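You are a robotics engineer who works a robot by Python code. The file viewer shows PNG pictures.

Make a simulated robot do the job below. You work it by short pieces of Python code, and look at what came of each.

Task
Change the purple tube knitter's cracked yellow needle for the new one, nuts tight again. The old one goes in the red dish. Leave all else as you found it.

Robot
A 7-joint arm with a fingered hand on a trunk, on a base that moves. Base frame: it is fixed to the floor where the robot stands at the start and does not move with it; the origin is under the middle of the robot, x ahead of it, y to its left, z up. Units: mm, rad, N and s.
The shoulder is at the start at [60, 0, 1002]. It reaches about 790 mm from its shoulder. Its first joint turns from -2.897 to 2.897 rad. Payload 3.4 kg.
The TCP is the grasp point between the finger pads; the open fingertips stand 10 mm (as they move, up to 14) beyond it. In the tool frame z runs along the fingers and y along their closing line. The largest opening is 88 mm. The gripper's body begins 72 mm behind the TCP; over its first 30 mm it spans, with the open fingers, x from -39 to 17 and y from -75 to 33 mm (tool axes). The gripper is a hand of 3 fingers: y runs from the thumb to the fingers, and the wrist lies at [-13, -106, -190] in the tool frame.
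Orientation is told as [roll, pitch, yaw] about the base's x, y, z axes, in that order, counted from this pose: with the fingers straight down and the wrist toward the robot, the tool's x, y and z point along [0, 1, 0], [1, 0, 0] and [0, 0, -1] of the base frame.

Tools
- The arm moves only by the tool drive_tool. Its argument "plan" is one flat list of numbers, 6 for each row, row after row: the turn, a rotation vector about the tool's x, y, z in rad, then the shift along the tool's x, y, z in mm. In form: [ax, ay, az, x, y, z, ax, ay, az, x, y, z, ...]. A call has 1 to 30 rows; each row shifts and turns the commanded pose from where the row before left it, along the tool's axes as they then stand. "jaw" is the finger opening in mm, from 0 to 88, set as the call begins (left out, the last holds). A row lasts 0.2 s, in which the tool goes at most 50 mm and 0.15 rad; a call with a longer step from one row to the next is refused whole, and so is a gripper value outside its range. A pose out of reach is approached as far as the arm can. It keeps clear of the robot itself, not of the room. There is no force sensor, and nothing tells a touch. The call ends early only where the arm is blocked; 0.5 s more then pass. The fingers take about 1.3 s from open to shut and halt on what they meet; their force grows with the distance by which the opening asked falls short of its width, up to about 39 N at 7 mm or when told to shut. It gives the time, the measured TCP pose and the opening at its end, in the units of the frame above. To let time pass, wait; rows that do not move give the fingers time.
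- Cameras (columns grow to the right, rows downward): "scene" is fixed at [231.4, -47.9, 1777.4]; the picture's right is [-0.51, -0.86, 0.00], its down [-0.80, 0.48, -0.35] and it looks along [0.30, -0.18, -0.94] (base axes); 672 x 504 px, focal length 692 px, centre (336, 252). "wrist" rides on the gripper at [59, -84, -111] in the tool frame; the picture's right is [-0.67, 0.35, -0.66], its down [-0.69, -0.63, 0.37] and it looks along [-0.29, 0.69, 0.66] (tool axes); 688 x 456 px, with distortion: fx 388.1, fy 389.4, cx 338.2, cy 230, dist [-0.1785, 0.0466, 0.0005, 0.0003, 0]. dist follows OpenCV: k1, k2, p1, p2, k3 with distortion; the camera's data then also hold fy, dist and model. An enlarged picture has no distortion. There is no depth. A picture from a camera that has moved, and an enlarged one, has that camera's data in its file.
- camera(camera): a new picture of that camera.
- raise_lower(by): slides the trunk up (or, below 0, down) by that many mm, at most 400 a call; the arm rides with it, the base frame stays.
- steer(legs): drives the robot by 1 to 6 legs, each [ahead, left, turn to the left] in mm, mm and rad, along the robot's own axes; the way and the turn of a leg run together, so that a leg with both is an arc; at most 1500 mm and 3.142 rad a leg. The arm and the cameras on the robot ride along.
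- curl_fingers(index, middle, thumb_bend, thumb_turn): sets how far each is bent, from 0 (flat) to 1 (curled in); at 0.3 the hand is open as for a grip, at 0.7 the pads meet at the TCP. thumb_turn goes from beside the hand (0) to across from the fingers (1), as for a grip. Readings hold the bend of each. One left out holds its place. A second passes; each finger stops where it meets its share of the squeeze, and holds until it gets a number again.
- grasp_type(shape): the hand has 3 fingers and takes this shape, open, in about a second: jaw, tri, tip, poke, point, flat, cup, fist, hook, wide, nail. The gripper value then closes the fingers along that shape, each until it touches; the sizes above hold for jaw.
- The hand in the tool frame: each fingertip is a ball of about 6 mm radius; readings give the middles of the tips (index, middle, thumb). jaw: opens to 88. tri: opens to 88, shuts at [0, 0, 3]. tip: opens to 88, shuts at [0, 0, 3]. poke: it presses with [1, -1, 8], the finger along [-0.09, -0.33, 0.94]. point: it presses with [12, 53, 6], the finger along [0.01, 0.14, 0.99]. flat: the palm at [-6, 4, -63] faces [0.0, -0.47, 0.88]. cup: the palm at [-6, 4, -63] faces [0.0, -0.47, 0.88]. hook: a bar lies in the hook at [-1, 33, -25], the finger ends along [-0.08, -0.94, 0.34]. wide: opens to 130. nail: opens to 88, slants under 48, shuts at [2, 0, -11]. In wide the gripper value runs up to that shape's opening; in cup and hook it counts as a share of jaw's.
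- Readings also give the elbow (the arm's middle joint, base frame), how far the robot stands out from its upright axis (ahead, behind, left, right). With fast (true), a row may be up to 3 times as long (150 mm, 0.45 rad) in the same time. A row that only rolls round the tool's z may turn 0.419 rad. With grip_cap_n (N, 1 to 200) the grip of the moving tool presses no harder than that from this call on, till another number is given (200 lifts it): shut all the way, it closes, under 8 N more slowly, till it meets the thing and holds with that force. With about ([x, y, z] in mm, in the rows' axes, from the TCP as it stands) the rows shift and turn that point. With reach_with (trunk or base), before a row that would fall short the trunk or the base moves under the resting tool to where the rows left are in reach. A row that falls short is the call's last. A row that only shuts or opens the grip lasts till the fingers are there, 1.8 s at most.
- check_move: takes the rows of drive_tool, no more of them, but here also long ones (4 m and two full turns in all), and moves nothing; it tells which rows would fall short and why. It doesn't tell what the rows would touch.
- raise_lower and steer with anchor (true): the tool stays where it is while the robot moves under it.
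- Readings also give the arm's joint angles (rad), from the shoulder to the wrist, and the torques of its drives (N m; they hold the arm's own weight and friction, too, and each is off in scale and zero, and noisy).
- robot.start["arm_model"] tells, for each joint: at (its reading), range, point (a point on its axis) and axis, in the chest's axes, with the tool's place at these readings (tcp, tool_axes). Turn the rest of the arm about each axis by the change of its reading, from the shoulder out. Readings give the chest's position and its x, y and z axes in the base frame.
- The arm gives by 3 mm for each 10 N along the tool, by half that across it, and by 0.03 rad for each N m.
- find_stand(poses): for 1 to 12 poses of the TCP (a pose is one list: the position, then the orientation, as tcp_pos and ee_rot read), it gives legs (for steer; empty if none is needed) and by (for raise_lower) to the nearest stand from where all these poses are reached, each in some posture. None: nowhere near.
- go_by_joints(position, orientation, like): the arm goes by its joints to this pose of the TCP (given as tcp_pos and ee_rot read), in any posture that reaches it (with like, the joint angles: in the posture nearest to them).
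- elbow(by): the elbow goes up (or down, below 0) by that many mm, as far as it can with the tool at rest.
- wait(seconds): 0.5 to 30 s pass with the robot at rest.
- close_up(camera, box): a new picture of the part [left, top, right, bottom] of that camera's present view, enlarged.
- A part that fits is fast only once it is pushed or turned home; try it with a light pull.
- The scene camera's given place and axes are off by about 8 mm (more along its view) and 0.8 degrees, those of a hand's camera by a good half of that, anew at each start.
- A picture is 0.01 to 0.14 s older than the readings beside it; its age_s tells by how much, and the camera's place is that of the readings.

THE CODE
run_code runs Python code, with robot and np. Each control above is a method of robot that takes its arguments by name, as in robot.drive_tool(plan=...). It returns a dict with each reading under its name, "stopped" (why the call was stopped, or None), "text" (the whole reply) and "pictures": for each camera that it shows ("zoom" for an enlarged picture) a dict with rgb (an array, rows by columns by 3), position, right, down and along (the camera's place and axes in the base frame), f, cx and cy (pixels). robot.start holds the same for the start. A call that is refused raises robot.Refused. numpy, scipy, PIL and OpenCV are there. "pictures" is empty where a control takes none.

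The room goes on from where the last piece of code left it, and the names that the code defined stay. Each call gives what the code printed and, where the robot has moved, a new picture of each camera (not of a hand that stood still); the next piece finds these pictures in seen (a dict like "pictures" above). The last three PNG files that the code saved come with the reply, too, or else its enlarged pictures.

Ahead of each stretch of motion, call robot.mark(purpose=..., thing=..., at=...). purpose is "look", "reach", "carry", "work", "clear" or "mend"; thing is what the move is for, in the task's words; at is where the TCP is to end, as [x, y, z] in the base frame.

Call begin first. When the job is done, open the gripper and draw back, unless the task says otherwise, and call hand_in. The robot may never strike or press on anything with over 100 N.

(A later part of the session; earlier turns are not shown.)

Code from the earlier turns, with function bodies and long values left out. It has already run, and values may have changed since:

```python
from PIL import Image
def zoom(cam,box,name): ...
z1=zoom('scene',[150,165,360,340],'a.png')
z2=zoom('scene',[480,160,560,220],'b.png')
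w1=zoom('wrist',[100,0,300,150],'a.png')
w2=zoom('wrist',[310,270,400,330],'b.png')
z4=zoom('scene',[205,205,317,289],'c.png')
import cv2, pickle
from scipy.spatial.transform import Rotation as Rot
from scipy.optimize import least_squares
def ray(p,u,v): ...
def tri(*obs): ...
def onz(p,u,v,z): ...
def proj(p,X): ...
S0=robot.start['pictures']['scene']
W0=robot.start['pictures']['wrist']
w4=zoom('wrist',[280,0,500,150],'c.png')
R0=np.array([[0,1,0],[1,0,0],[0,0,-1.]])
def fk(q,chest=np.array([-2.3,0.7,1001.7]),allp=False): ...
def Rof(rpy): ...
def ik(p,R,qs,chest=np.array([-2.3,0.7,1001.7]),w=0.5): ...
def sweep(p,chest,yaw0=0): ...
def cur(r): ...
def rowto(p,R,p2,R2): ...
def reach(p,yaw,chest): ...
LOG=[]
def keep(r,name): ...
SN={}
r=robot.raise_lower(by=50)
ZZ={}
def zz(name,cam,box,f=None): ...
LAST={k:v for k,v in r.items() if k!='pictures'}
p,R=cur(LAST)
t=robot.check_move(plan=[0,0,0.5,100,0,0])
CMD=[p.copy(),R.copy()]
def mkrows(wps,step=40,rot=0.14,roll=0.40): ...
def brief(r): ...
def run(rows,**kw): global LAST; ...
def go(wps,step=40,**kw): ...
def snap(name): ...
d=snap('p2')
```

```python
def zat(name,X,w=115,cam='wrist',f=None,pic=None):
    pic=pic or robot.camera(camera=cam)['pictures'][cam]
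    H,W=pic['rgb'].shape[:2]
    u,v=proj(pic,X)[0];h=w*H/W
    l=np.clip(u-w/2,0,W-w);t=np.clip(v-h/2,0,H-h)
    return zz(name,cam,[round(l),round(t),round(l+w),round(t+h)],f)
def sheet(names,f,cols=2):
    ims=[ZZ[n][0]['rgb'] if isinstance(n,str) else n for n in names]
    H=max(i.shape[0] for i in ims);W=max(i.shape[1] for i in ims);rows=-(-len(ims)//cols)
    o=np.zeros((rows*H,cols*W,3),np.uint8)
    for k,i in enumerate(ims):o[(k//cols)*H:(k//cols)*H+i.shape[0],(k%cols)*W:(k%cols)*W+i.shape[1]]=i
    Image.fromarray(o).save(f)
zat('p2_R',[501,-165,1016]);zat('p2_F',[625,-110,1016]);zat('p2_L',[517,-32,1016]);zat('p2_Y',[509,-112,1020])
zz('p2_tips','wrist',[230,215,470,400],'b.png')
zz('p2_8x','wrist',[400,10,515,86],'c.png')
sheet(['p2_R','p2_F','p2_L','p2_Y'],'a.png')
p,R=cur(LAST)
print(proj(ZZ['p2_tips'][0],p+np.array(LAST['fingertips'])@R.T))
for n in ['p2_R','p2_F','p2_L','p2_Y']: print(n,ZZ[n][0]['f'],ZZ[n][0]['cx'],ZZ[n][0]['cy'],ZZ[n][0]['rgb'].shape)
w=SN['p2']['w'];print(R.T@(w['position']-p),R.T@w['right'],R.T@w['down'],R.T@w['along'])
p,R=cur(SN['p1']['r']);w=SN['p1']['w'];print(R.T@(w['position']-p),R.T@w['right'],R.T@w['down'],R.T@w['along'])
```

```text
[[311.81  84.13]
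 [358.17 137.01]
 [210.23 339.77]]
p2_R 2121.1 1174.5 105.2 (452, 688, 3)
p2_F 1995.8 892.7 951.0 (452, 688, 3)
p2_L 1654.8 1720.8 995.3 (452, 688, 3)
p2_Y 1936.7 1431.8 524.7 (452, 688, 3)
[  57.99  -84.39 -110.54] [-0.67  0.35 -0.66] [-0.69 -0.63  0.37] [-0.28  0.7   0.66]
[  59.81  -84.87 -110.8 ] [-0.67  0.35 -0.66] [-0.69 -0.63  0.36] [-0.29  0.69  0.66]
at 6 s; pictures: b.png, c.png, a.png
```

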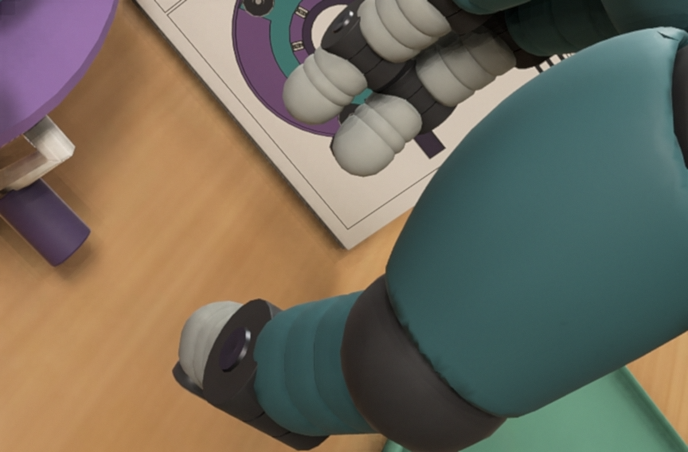

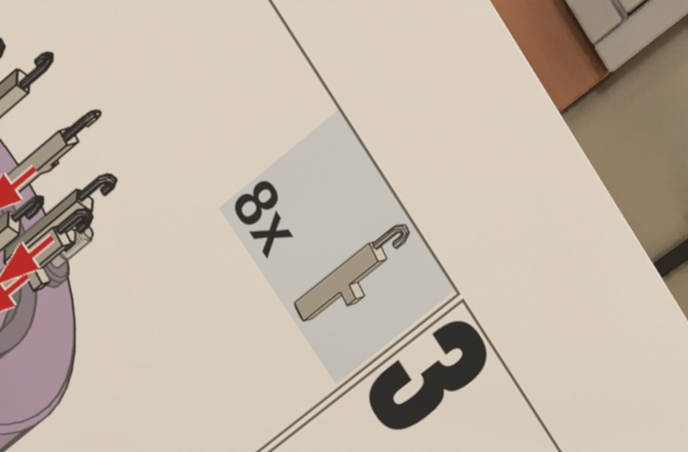

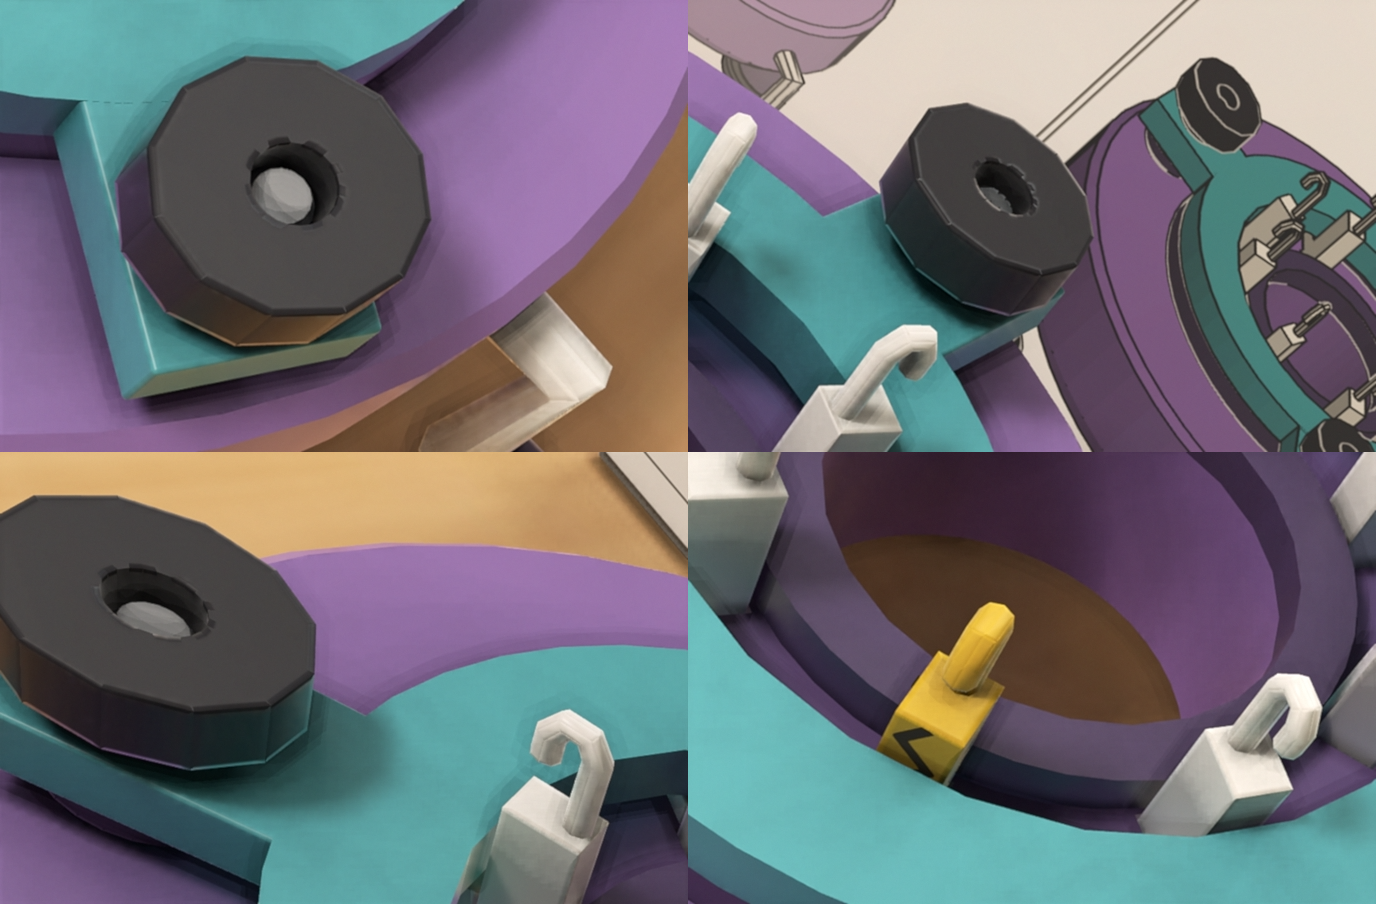

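```python
go([([488,-185,1080],-0.9)])
d=snap('p3')
for k,X in [('R',[501,-165,1016]),('F',[625,-110,1016]),('L',[517,-32,1016]),('Y',[509,-112,1020])]: zat('p3_'+k,X)
sheet(['p3_R','p3_F','p3_L','p3_Y'],'a.png')
p,R=cur(LAST);w=d['w'];print(R.T@(w['position']-p),CMD[1].T@(w['position']-CMD[0]))
```

```text
t 8.1 tcp [ 486.9 -184.7 1077.8] rot [-0.001, 0.002, -0.902] err [-1.1  0.3 -2.2] [ 1.  2. -2.] gap 37.8 stopped None
   tips [[4.9, 25.4, 2.7], [-9.0, 24.7, 3.2], [0.4, -26.2, 2.2]] q [1.3, -0.387, 1.319, 1.878, -0.173, 0.99, 1.044] tq [0.54, 1.62, -1.94, -6.31, -0.23, -0.14, 0.05]
[  60.17  -82.47 -112.4 ] [  59.77  -83.04 -110.3 ]
at 8 s; pictures: scene, wrist, a.png
```

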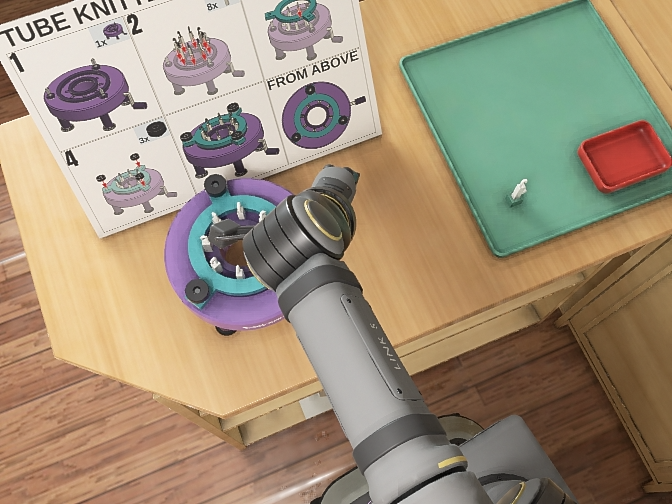

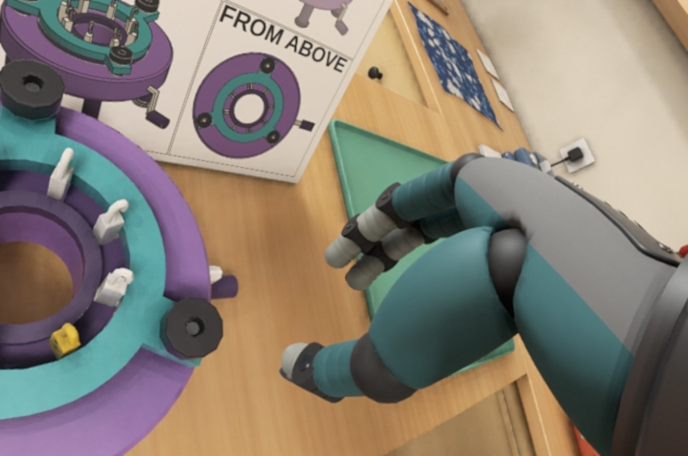

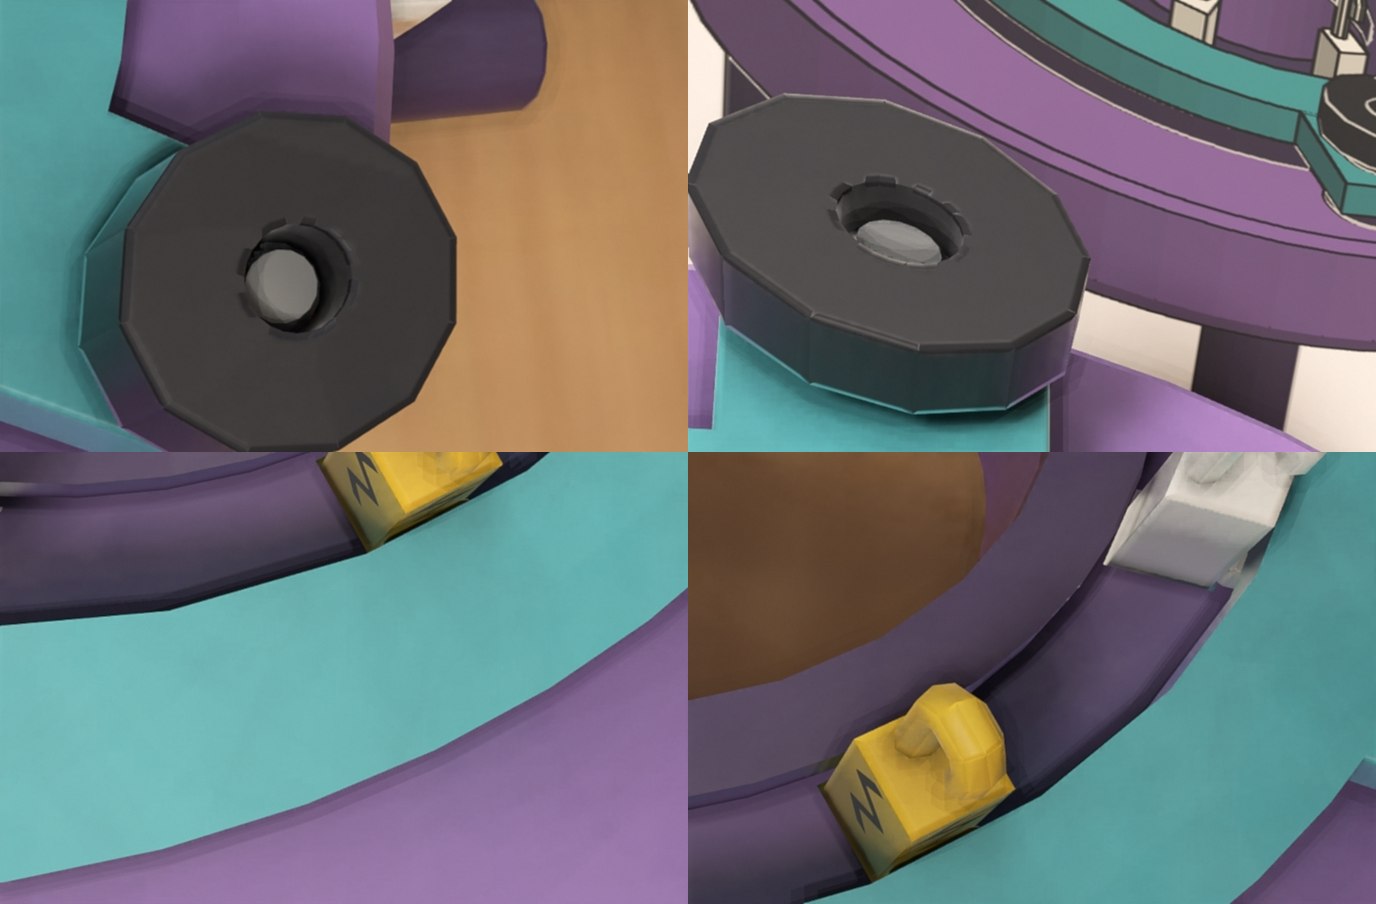

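```python
zz('p3_sheet','wrist',[0,0,330,218]);zz('p3_N','wrist',[20,130,220,320])
robot.mark(purpose='reach',thing='right nut of the tube knitter',at=[500,-165,1055])
r=go([([500,-165,1055],-1.8)])
print(r['pictures'].keys())
rc=robot.camera(camera='wrist');print(rc.keys())
d=snap('p4')
for k,X in [('R',[501,-165,1016]),('F',[625,-110,1016]),('Y',[509,-112,1020])]: zat('p4_'+k,X,w=130)
zz('p4_all','wrist',[0,0,688,456])
sheet(['p4_R','p4_F','p4_Y','p4_all'],'a.png')
p,R=cur(LAST)
for w in [r['pictures'].get('wrist',d['w']),d['w'],ZZ['p4_R'][0]]: print(w['position'],R.T@(w['position']-p),CMD[1].T@(w['position']-CMD[0]),w['age_s'])
```

```text
t 10.0 tcp [ 500.4 -164.  1052.7] rot [-0.006, -0.001, -1.799] err [ 0.4  1.  -2.3] [0. 6. 1.] gap 37.8 stopped None
   tips [[4.9, 25.4, 2.7], [-9.0, 24.7, 3.2], [0.4, -26.2, 2.2]] q [1.981, -0.812, 1.759, 1.415, 0.148, 1.59, 1.634] tq [0.55, 10.67, -3.67, -4.46, -0.31, 0.06, 0.03]
dict_keys([])
dict_keys(['stopped', 'text', 'taken', 'pictures'])
[ 578.   -96.3 1163.7] [  59.6   -83.39 -111.44] [  60.35  -84.63 -108.7 ] 0.028
[ 578.   -96.3 1163.7] [  59.6   -83.39 -111.44] [  60.35  -84.63 -108.7 ] 0.028
[ 578.   -96.3 1163.7] [  59.6   -83.39 -111.44] [  60.35  -84.63 -108.7 ] 0.028
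at 10 s; pictures: scene, wrist, a.png
```

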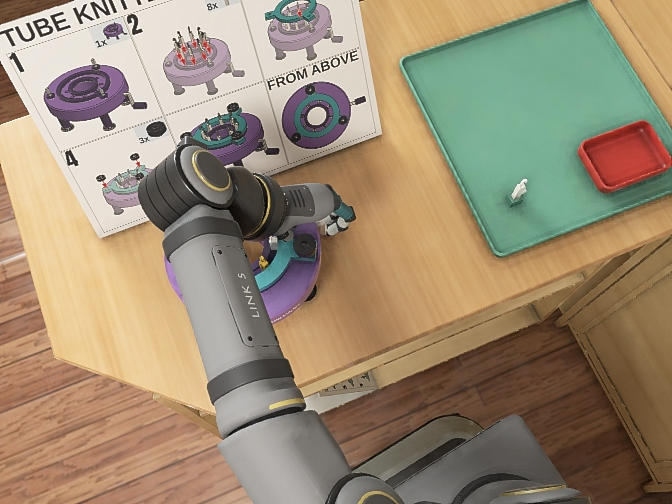

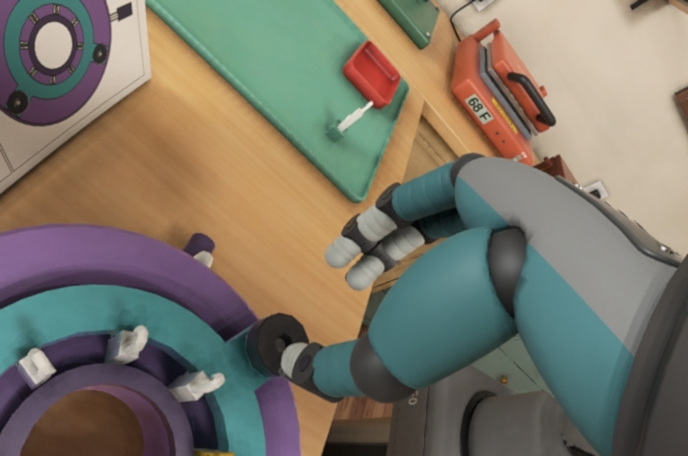

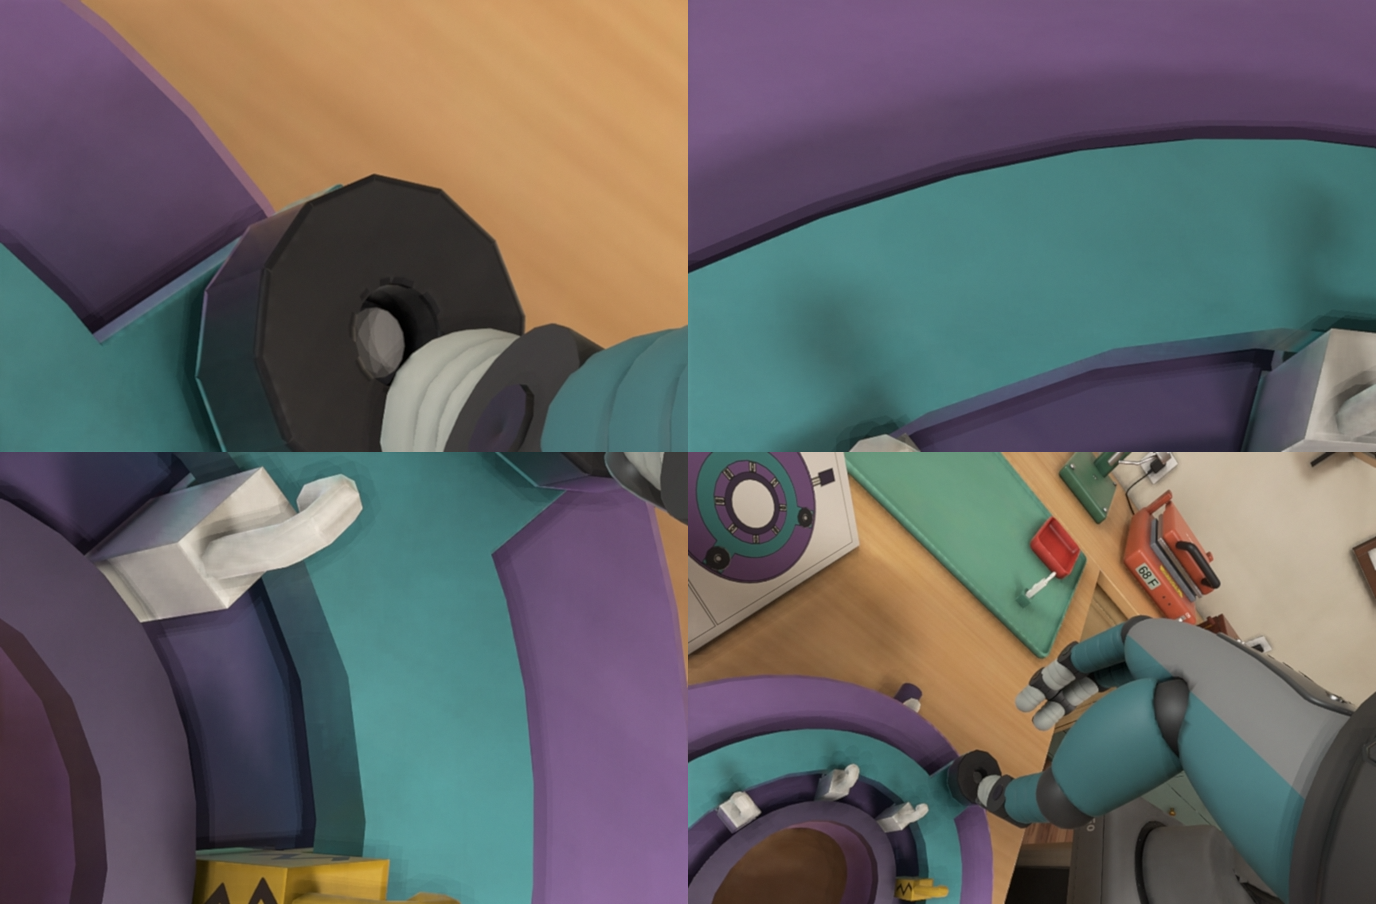

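```python
zat('p4_needle',[457,-470,930]);zat('p4_dish',[430,-640,905]);zz('p4_sheet','wrist',[0,0,230,152]);zz('p4_tc','wrist',[300,140,415,216])
sheet(['p4_needle','p4_dish','p4_sheet','p4_tc'],'a.png')
sheet(['p3_sheet','p3_N'],'b.png')
def camR(w): 
    M=np.stack([w['right'],w['down'],w['along']],1);U,S,Vt=np.linalg.svd(M);return U@Vt
rel=[]
for n,d in SN.items():
    p,R=cur(d['r']);w=d['w'];rel.append((R.T@(w['position']-p),R.T@camR(w)))
HEp=np.mean([a for a,b in rel],0);HER=Rot.from_matrix(np.array([b for a,b in rel])).mean().as_matrix()
print(HEp,HER.T.round(4))
for a,b in rel: print(a-HEp,Rot.from_matrix(b@HER.T).as_rotvec()*1000)
print(LAST['elbow'])
```

```text
[  59.22  -83.86 -111.4 ] [[-0.67  0.35 -0.66]
 [-0.69 -0.63  0.36]
 [-0.29  0.69  0.66]]
[-0.7  -0.33 -0.43] [ 0.78 -1.34 -0.87]
[ 0.59 -1.01  0.61] [-0.41 -1.07  0.91]
[-1.23 -0.53  0.86] [-1.3   0.65 -1.97]
[ 0.95  1.39 -1.  ] [ 1.91  0.29 -0.86]
[ 0.39  0.47 -0.04] [-0.98  1.47  2.78]
[204.4, -31.2, 1228.7]
at 10 s; pictures: a.png, b.png
```

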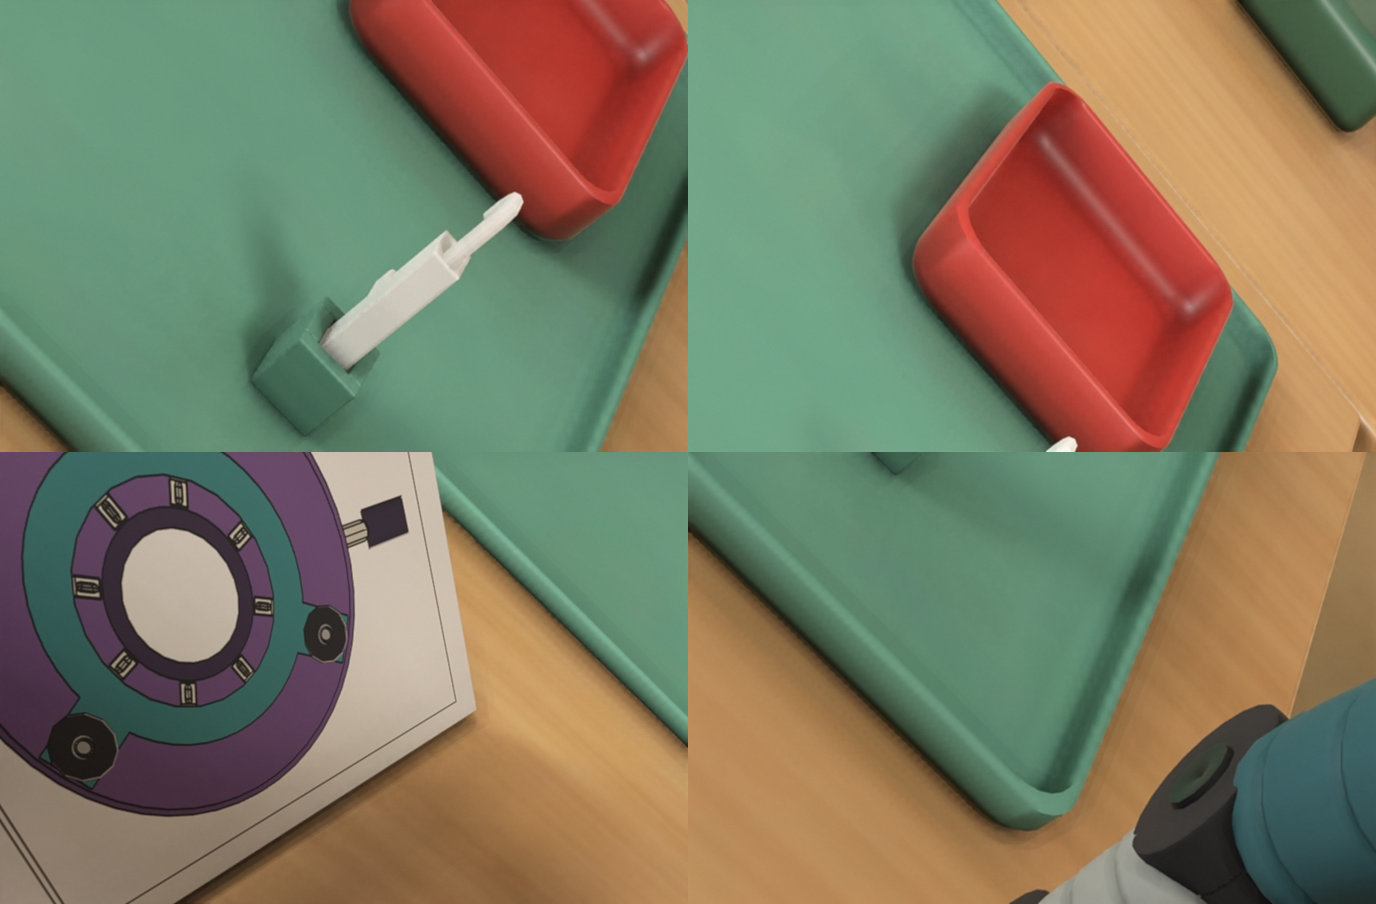

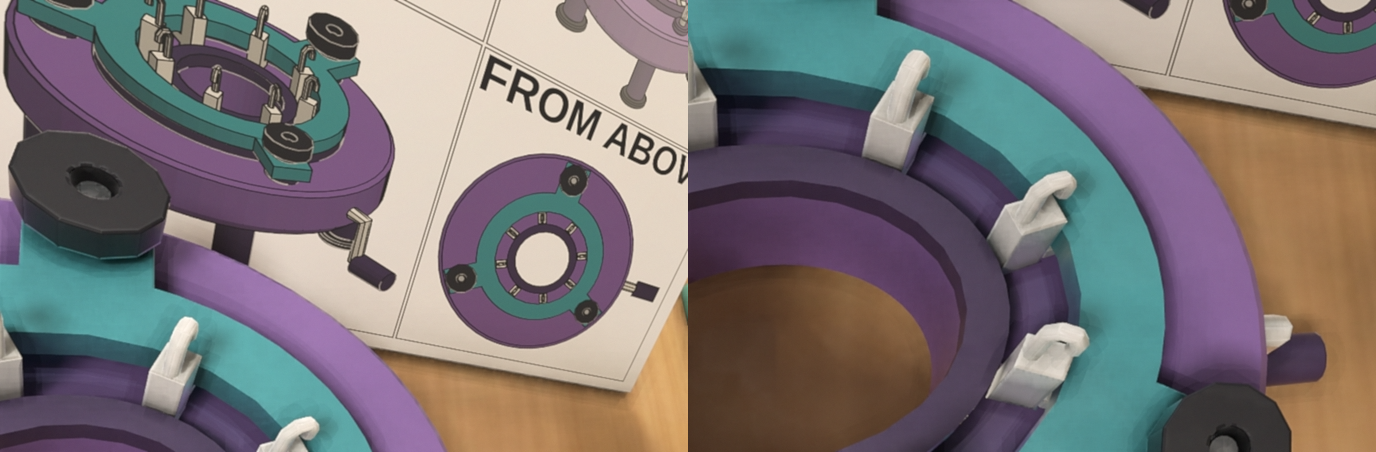

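```python
def scz(box):
    s=672/(box[2]-box[0]);q=dict(S0);q['f']=S0['f']*s;q['cx']=(S0['cx']-box[0])*s;q['cy']=(S0['cy']-box[1])*s;return q
print(z4['f'],z4['cx'],z4['cy'],[scz([205,205,317,289])[k] for k in('f','cx','cy')])
PIC={'w1':(w1,'start'),'w2':(w2,'start'),'w4':(w4,'start'),'z1':(z1,'S'),'z2':(z2,'S'),'z4':(z4,'S'),'zs':(scz([150,0,390,180]),'S'),'S0':(S0,'S')}
def P(n):
    if n in PIC: return PIC[n]
    p,cam,_=ZZ[n];return p,('S' if cam=='scene' else n.split('_')[0])
OBS={
'nR':[('p2_R',294,184),('p3_R',296,280),('p4_R',396,332),('z4',597,236),('w1',462,226)],
'nF':[('p2_F',318,186),('p3_F',212,221),('w1',514,55),('z1',222,57)],
'nL':[('p2_L',156,150),('z1',169,361)],
'tA':[('p3_R',110,110),('p4_R',102,345),('p3_N',469,382)],
'tB':[('p2_R',84,101),('p4_Y',493,101),('z4',515,311)],
'tC':[('p2_R',150,375),('z4',660,321)],
'tD':[('p2_R',381,335),('p4_R',340,184)],
'sA':[('p1_sheet',364,223),('p3_sheet',586,311),('p4_sheet',325,182),('w4',180,417),('zs',541,337)],
'sB':[('p1_sheet',284,125),('p3_sheet',460,278),('p4_sheet',83,295),('w4',106,320),('zs',409,385),('p2_kn',585,370)],
'sC':[('p1_sheet',396,105),('p3_sheet',573,180),('w4',225,300),('zs',449,252)],
'sFr':[('p1_sheet',371,321),('p2_tips',346,230),('p3_sheet',619,381),('p4_sheet',456,249),('zs',632,371)],
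'sCo':[('p1_sheet',373,340),('p2_tips',348,249),('p3_sheet',628,393),('p4_sheet',476,258),('zs',650,377)],
'Na':[('z2',334,245),('w2',353,189),('p1_needle',349,180),('p4_needle',458,279)],
'Nb':[('z2',385,226),('w2',379,227),('p1_needle',378,214),('p4_needle',470,260)],
'Nc':[('z2',364,192),('w2',398,202),('p1_needle',400,195),('p4_needle',447,231)],
'Nd':[('z2',313,208),('w2',368,162),('p4_needle',432,248)],
'Ha':[('z2',250,400),('w2',149,252),('p1_needle',230,259),('p4_needle',305,434)],
'Hd':[('z2',208,322),('p4_needle',251,380)],
'Ya':[('p2_Y',215,248),('p3_Y',222,389),('z4',352,374)],
'Yb':[('p2_Y',282,286),('p3_Y',326,336),('z4',383,354)],
}
TIPOBS=[('p2_tips',[4.9,25.4,2.7],317,89),('p2_tips',[-9.0,24.7,3.2],364,141),('p2_tips',[0.4,-26.2,2.2],222,344)]
def nrm(p,u,v):
    if 'dist' in p:
        K=np.array([[p['f'],0,p['cx']],[0,p['fy'],p['cy']],[0,0,1.]])
        return cv2.undistortPointsIter(np.array([[[u,v]]],float),K,np.array(p['dist']),None,None,(3,100,1e-9))[0,0]
    return np.array([(u-p['cx'])/p['f'],(v-p['cy'])/p['f']])
def rv(v): return Rot.from_rotvec(v).as_matrix()
def toolprior(n):
    d=SN[n];p,R=cur(d['r']);w=d['w'];Rc=camR(w);R2=Rc@HER.T
    Rm=Rot.from_matrix(np.array([R,R2])).mean().as_matrix();p2=w['position']-Rm@HEp
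    return (p+p2)/2,Rm
def BA(verbose=True,tipsig=0.003):
    global CAL,PTS
    views=sorted({P(o[0])[1] for ob in OBS.values() for o in ob}-{'S'});names=list(OBS)
    pri={v:toolprior(v) for v in views}
    X0=np.array([tri(*[(P(a)[0],u,v) for a,u,v in OBS[k]])[0] for k in names])
    ob=[(i,P(a)[1],nrm(P(a)[0],u,v),max(2.0/P(a)[0]['f'],0.0006)) for i,k in enumerate(names) for a,u,v in OBS[k]]
    tp=[(np.array(t),nrm(P(a)[0],u,v)) for a,t,u,v in TIPOBS]
    nv=len(views);RS=camR(S0)
    def unpack(x):
        he=(HEp+x[0:3],rv(x[3:6]/1000)@HER);cams={'S':(S0['position']+x[6:9],rv(x[9:12]/1000)@RS)};tools={}
        for j,v in enumerate(views):
            y=x[12+6*j:18+6*j];p=pri[v][0]+y[:3];R=rv(y[3:]/1000)@pri[v][1];tools[v]=(p,R);cams[v]=(p+R@he[0],R@he[1])
        return he,cams,tools,x[12+6*nv:].reshape(-1,3)
    def f(x):
        he,cams,tools,X=unpack(x);r=[]
        for i,v,m,s in ob:
            c=cams[v][1].T@(X[i]-cams[v][0]);r+=list((c[:2]/c[2]-m)/s)
        for t,m in tp:
            c=he[1].T@(t-he[0]);r+=list((c[:2]/c[2]-m)/tipsig)
        r+=list(x[0:3]/3)+list(x[3:6]/5)+list(x[6:9]/7)+list(x[9:12]/10)
        for j,v in enumerate(views):
            y=x[12+6*j:18+6*j];r+=list(y[:3]/0.5)+list(y[3:]/1.2)
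        return np.array(r)
    s=least_squares(f,np.r_[np.zeros(12+6*nv),X0.ravel()],loss='soft_l1',f_scale=2)
    he,cams,tools,X=unpack(s.x);cov=np.linalg.inv(s.jac.T@s.jac);sd=np.sqrt(np.diag(cov))
    CAL={'he':he,'cams':cams,'tools':tools};PTS=dict(zip(names,X))
    if verbose:
        print('he',s.x[:6],sd[:6],'scene',s.x[6:12],'cost',s.cost,len(s.fun))
        for j,v in enumerate(views):print(v,s.x[12+6*j:18+6*j])
        k=0
        for i,n in enumerate(names):
            m=len(OBS[n]);print(n,X[i],sd[12+6*nv+3*i:15+6*nv+3*i],np.linalg.norm(s.fun[k:k+2*m].reshape(-1,2),axis=1).round(1));k+=2*m
        print('tips',s.fun[k:k+2*len(tp)])
BA()
```

```text
4154.2 786.0 282.0 [4154.4, 786.0, 282.0]
he [ 0.4  -0.91  0.27 -0.49  5.   -0.97] [0.62 0.63 0.79 1.87 2.01 2.25] scene [-4.11  8.9   6.28  4.95  6.69  3.86] cost 27.738526611012965 194
p1 [-0.22 -0.04 -0.28 -0.18  0.97  0.02]
p2 [ 0.03  0.7  -0.03  0.37  0.14  0.5 ]
p3 [ 0.3  -0.01  0.23 -0.46 -0.35 -0.21]
p4 [-0.11 -0.47  0.25 -0.38  0.12  0.47]
start [ 0.03 -0.13 -0.2   0.1  -0.05 -0.6 ]
nR [ 496.94 -155.22 1019.9 ] [0.42 0.51 0.73] [0.9 0.5 1.5 1.  1.5]
nF [ 619.78 -100.01 1021.58] [1.11 0.66 1.23] [0.2 0.  0.5 0.3]
nL [ 510.67  -20.2  1020.64] [1.04 1.12 1.62] [0.1 0.5]
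tA [ 516.13 -149.04 1005.54] [0.44 0.55 0.92] [0.8 0.9 0.4]
tB [ 496.69 -135.09 1005.39] [0.46 0.55 0.79] [0.2 0.2 0.7]
tC [ 480.44 -158.7  1002.11] [1.8  0.58 4.23] [0.6 2.6]
tD [ 498.67 -172.94 1004.08] [0.42 0.5  0.79] [0.7 0.7]
sA [ 657.78 -304.37  942.5 ] [0.81 0.99 1.37] [0.4 0.1 0.1 0.7 0.5]
sB [ 667.34 -234.94  942.69] [0.9  0.86 1.44] [0.5 0.3 0.5 0.6 0.2 0.3]
sC [ 692.28 -273.65  995.34] [1.3  0.99 1.51] [0.3 0.2 0.5 0.8]
sFr [ 633.61 -345.22  909.85] [0.81 1.12 1.55] [1.2 0.5 1.7 0.4 0.1]
sCo [ 629.02 -353.52  904.16] [0.8  1.12 1.55] [1.2 0.9 0.9 0.3 0.6]
Na [ 443.8  -449.37  952.26] [0.66 0.66 1.08] [0.2 0.9 0.4 0.5]
Nb [ 442.26 -457.93  951.94] [0.68 0.67 1.09] [0.8 0.5 0.7 0.8]
Nc [ 449.03 -458.9   952.41] [0.67 0.68 1.09] [0.3 0.6 0.6 0.2]
Nd [ 451.13 -450.57  952.13] [0.68 0.72 1.1 ] [0.6 0.4 0.8]
Ha [ 440.35 -444.35  904.76] [0.66 0.7  1.17] [0.2 0.5 0.5 0.1]
Hd [ 455.62 -446.69  904.47] [0.72 1.03 1.36] [0.2 0.1]
Ya [ 499.11 -100.94 1014.73] [0.51 0.63 0.97] [0.8 0.2 1.7]
Yb [ 501.08 -107.74 1014.26] [0.51 0.61 0.97] [0.5 0.3 3.4]
tips [ 0.78  0.39  0.47  0.49 -0.56  0.47]
at 10 s; pictures: none, as the robot has not moved
```

```python
def C(n):
    p,v=P(n);q=dict(p)
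    if v in CAL['cams']: pos,Rc=CAL['cams'][v]
    else:
        pt,Rt=toolprior(v);pos,Rc=pt+Rt@CAL['he'][0],Rt@CAL['he'][1]
    q['position']=pos;q['right'],q['down'],q['along']=Rc.T;return q
V=np.array([onz(C('p2_R'),u,v,1019.9) for u,v in [(248,56),(321,62),(387,96),(425,153),(430,216),(402,278),(347,311),(271,315),(203,279),(157,216),(149,143),(184,84)]])
print(V.mean(0),np.linalg.norm(V-V.mean(0),axis=1),np.degrees(np.arctan2(*(V-V.mean(0))[:,1::-1].T)))
def zof(p,u,v,xy):
    o,d=ray(p,u,v);t=((np.array(xy[:2])-o[:2])@d[:2])/(d[:2]@d[:2]);return o+t*d
print('nut bottom',zof(C('p2_R'),238,346,V[7]),zof(C('p2_R'),172,315,V[8]),zof(C('p2_R'),123,252,V[9]))
print('hole',np.linalg.norm(onz(C('p3_R'),246,280,1019.9)-onz(C('p3_R'),352,278,1019.9)))
print('stud top',tri((C('p2_R'),282,196),(C('p3_R'),281,287),(C('p4_R'),379,343)))
print('hook top Y',tri((C('p2_Y'),310,160),(C('p3_Y'),275,255)))
print('hook top nb',tri((C('p2_Y'),600,228),(C('p4_Y'),345,45)))
c=(PTS['nR']+PTS['nF']+PTS['nL'])/3;print('centre',c,[ (np.linalg.norm((PTS[k]-c)[:2]).round(1),np.degrees(np.arctan2(*(PTS[k]-c)[1::-1])).round(1)) for k in('nR','nF','nL')])
print('ring outer',np.linalg.norm((PTS['tA']-c)[:2]),np.linalg.norm((PTS['tB']-c)[:2]),'tab end',np.linalg.norm((PTS['tD']-c)[:2]))
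print('ring inner',[np.linalg.norm((onz(C('p2_kn'),u,v,1005.4)-c)[:2]).round(1) for u,v in [(130,268),(255,342),(300,346),(412,258),(265,117)]])
print('tab under',zof(C('p2_R'),57,135,PTS['tB']))
```

```text
[ 497.08 -155.25 1019.9 ] [13.99 13.89 14.36 14.2  13.82 13.94 13.95 14.26 14.06 14.05 14.23 14.21] [  59.28   28.75   -1.58  -30.45  -59.45  -91.74 -120.37 -150.99 -179.97  149.82  119.32   89.3 ]
nut bottom [ 484.57 -162.47 1010.46] [ 482.98 -155.84 1009.93] [ 484.94 -148.33 1009.61]
hole 8.67838850272766
stud top (array([ 496.73, -155.16, 1016.85]), [0.1, 0.2, 0.1])
hook top Y (array([ 505.74, -102.91, 1029.44]), [0.5, 0.5])
hook top nb (array([ 523.35, -126.77, 1030.57]), [1.8, 1.8])
centre [ 542.46  -91.81 1020.71] [(np.float64(78.1), np.float64(-125.7)), (np.float64(77.7), np.float64(-6.1)), (np.float64(78.4), np.float64(113.9))]
ring outer 62.998445519261466 62.99074882741336 tab end 92.19387318691595
ring inner [np.float64(48.6), np.float64(46.0), np.float64(45.2), np.float64(50.5), np.float64(49.3)]
tab under [ 496.71 -135.23  995.92]
at 10 s; pictures: none, as the robot has not moved
```

```python
def toolcam(n):
    q=dict(P(n)[0]);q['position']=CAL['he'][0];q['right'],q['down'],q['along']=CAL['he'][1].T;return q
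def onx(p,u,v,x):
    o,d=ray(p,u,v);X=o+d*(x-o[0])/d[0];return X,((X-o)@p['along'])/p['f']
t=toolcam('p2_tips')
for nm,u,v,wd,x in [('thumb ball',222,344,86,0.4),('thumb joint',265,368,140,0.4),('thumb link',320,368,135,0.4),('knuckle',420,368,170,0.4),('index ball',317,89,68,4.9),('index joint',360,45,85,4.9),('index mid',405,15,85,4.9)]:
    X,s=onx(t,u,v,x);print(nm,X,'r',wd*s/2)
p=zz('p4_s','scene',[250,180,370,270],'a.png')
pt,Rt=CAL['tools']['p4']
print(proj(C('p4_s'),pt+np.array(LAST['fingertips'])@Rt.T))
```

```text
thumb ball [  0.4  -26.02   1.95] r 6.308295464642619
thumb joint [  0.4  -31.97 -12.01] r 9.23241090193869
thumb link [  0.4  -33.64 -23.92] r 8.225397743627243
knuckle [  0.4  -36.12 -41.51] r 9.099287784581604
index ball [ 4.9  26.19  3.71] r 6.35102370794894
index joint [ 4.9  34.66 -4.11] r 7.971982552593839
index mid [  4.9   37.09 -14.9 ] r 7.715191936100751
[[444.32 217.28]
 [461.35 278.89]
 [208.7  306.33]]
at 10 s; pictures: a.png
```

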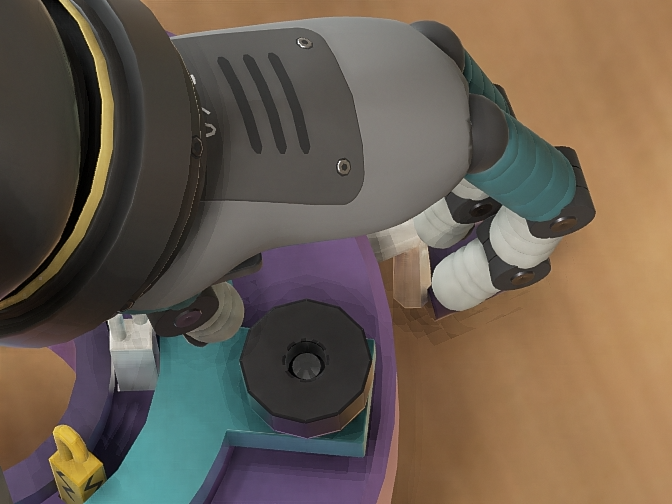

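```python
GO=np.array([-1.2,0,0])
def at(c,yaw,z):
    R=Rof([0,0,yaw]);p=np.array([c[0],c[1],z],float)-R@GO;return p
NUT={'R':np.array([497.0,-155.2]),'F':np.array([619.8,-100.0]),'L':np.array([510.7,-20.2])}
bias=np.array([0.3,0.5,-2.0])
y0=np.radians(-110)
robot.mark(purpose='reach',thing='right nut of the tube knitter',at=[497,-155,1017])
go([(at(NUT['R'],y0,1036)-bias,y0,15),(at(NUT['R'],y0,1017.3)-bias,y0,8)],jaw=34)
def look(name,X=None,w=160,scene=None):
    d=snap(name);p,R=toolprior(name)
    print(name,'tool',p,'yaw',np.degrees(Rot.from_matrix(R@R0.T).as_euler('xyz')).round(2),'bias',p-CMD[0])
    zat(name+'_c',p if X is None else X,w=w,pic=d['w'])
    names=[name+'_c']
    if scene is not None: zz(name+'_s','scene',scene);names.append(name+'_s')
    sheet(names,'a.png');return p,R
look('g1',[497,-155,1016],scene=[250,195,362,279])
print(proj(C('g1_c'),PTS['nR']))
```

```text
t 11.5 tcp [ 499.3 -155.9 1017.8] rot [-0.003, -0.005, -1.915] err [ 1.47  0.21 -1.5 ] [-4.  5.  5.] gap 34.6 stopped None
   tips [[4.7, 23.3, 2.5], [-9.4, 23.0, 3.5], [-0.4, -22.4, 1.0]] q [2.009, -0.895, 1.794, 1.422, 0.227, 1.611, 1.745] tq [0.08, 11.68, -4.0, -3.76, -0.32, -0.01, 0.04]
g1 tool [ 499.24 -155.65 1018.51] yaw [  -0.16   -0.31 -109.8 ] bias [ 1.41  0.46 -0.79]
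[[393.67 210.77]]
at 11 s; pictures: scene, wrist, a.png
```

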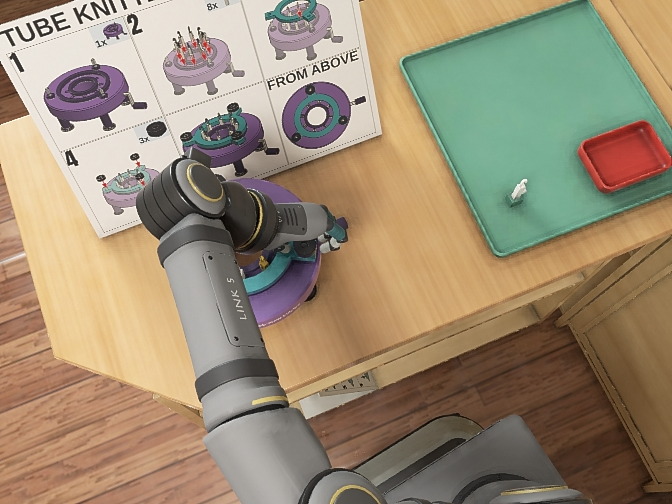

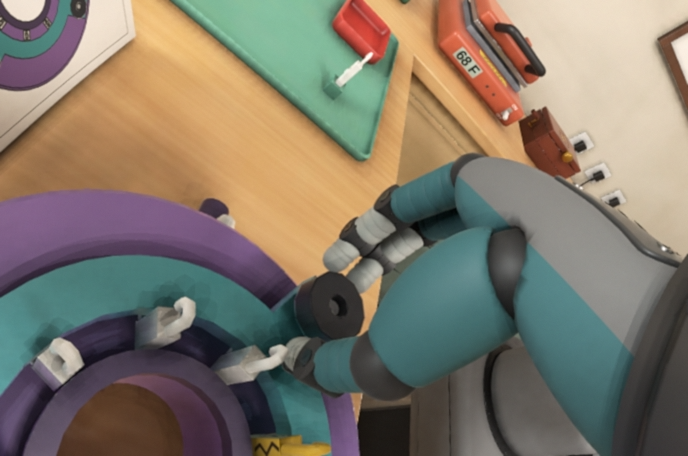

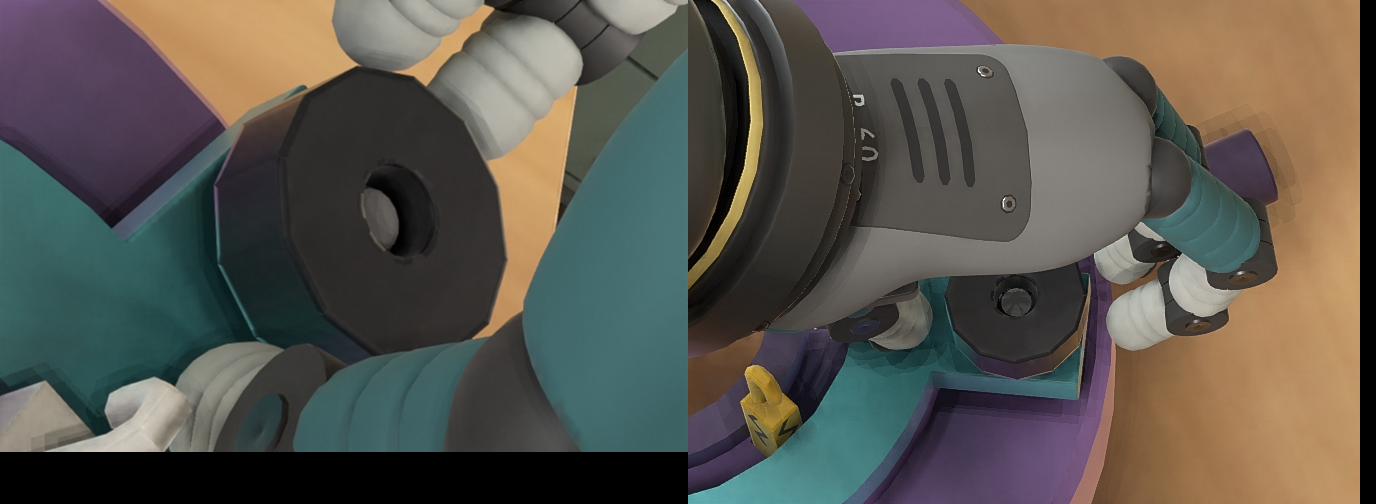

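```python
bias=np.array([1.0,0.4,-0.8])
robot.mark(purpose='work',thing='right nut: unscrew',at=[497,-155,1017])
rows,_,_=mkrows([(at(NUT['R'],y0,1017.0)-bias,y0)])
r=run(rows+[[0]*6]*2,jaw=0,grip_cap_n=20)
def arc(c,ya,yb,za,zb,b0,b1=None,dy=0.14):
    b1=b0 if b1 is None else b1
    n=int(np.ceil(abs(yb-ya)/dy));w=[]
    for i in range(1,n+1):
        s=i/n;y=ya+(yb-ya)*s;w.append((at(c,y,za+(zb-za)*s)-(b0+(b1-b0)*s),y))
    return w
y1=np.radians(-65)
r=go(arc(NUT['R'],y0,y1,1017.0,1017.1,bias,np.array([0.2,0.4,-0.8])))
look('g2',[497,-155,1016],scene=[150,165,360,340]);
```

```text
t 12.6 tcp [ 498.5 -156.7 1015.3] rot [-0.003, -0.005, -1.915] err [ 1.37 -0.69 -2.5 ] [-4.  5.  5.] gap 21.4 stopped None
   tips [[5.6, 14.7, 1.8], [-10.4, 15.5, 4.0], [0.6, -16.0, 2.1]] q [2.005, -0.895, 1.794, 1.429, 0.229, 1.604, 1.747] tq [-0.04, 11.55, -3.69, -4.44, -0.16, 0.3, -0.04]
t 14.6 tcp [ 498.8 -155.6 1015.6] rot [-0.006, -0.001, -1.134] err [ 0.91 -0.51 -2.3 ] [-3.  5.  0.] gap 17.2 stopped None
   tips [[5.9, 14.0, 3.1], [-9.0, 14.7, 2.9], [1.5, -13.4, 1.8]] q [1.625, -0.6, 1.677, 1.84, -0.021, 1.018, 1.281] tq [-0.93, 6.77, -2.3, -4.89, 0.07, 0.3, -0.08]
g2 tool [ 498.41 -155.63 1016.23] yaw [ -0.27  -0.05 -64.96] bias [ 0.53 -0.53 -1.67]
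at 15 s; pictures: scene, wrist, a.png
```

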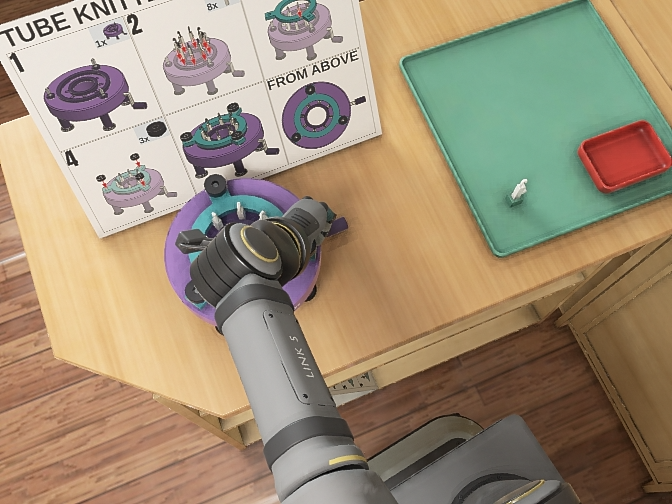

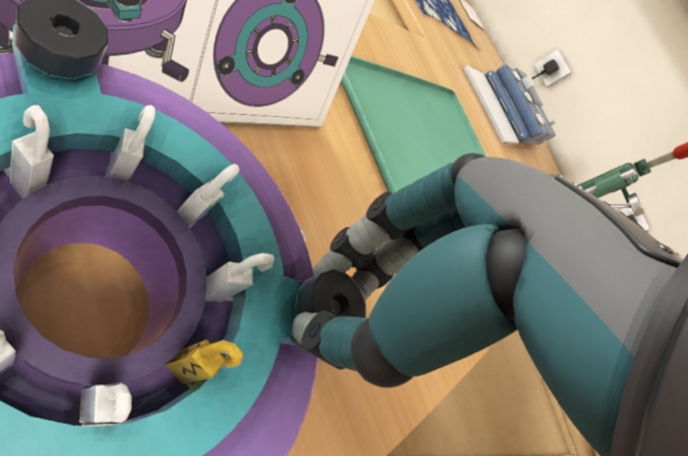

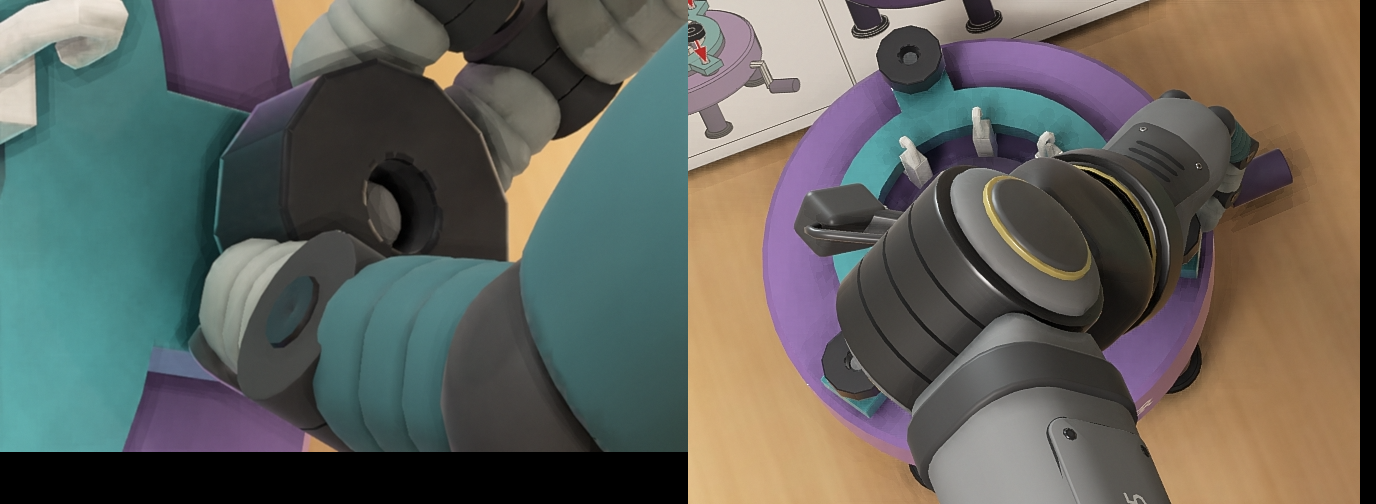

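```python
def nutfit(n,pts,c,cam=None):
    cam=cam or C(n)
    best=None
    for a0 in (0,10,20):
        def f(x):
            A=np.radians(x[3]+30*np.arange(12));V=np.c_[x[0]+14.1*np.cos(A),x[1]+14.1*np.sin(A),np.full(12,x[2])];U=proj(cam,V)
            r=[]
            for q in pts:
                d=U-q;r+=list(d[np.argmin((d**2).sum(1))]/2)
            return np.r_[r,(x[:2]-c)/0.3]
        s=least_squares(f,[c[0],c[1],1021,a0])
        if best is None or s.cost<best.cost:best=s
    return best.x,round(best.cost,1)
print('g1',nutfit('g1_c',[(357,67),(413,79),(467,121),(498,186),(506,260),(488,320),(307,93),(283,153),(291,238),(330,316)],NUT['R']))
print('g2',nutfit('g2_c',[(378,58),(320,76),(288,130),(283,203),(480,140),(507,205)],NUT['R']))
y2=np.radians(10)
r=go(arc(NUT['R'],y1,y2,1017.1,1018.0,np.array([0.2,0.4,-0.8]),np.array([0.2,0.4,-0.5])))
look('g3',[497,-155,1016],scene=[150,165,360,340]);
```

```text
g1 (array([ 496.62, -155.24, 1020.52,   29.9 ]), np.float64(12.1))
g2 (array([ 496.73, -155.41, 1020.84,    4.54]), np.float64(10.0))
t 17.2 tcp [ 496.6 -153.5 1015.4] rot [-0.007, 0.001, 0.174] err [ 0.01  0.92 -3.1 ] [-7. -0. -1.] gap 17.3 stopped None
   tips [[4.6, 13.7, 3.7], [-9.5, 13.6, 2.9], [2.2, -12.7, 0.4]] q [0.59, -0.124, 0.599, 2.138, 0.333, 0.485, -0.394] tq [0.83, -5.32, -1.49, -6.82, -0.06, -0.31, -0.09]
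g3 tool [ 496.78 -154.24 1015.87] yaw [-0.4  -0.03 10.01] bias [ 0.19  0.17 -2.63]
at 17 s; pictures: scene, wrist, a.png
```

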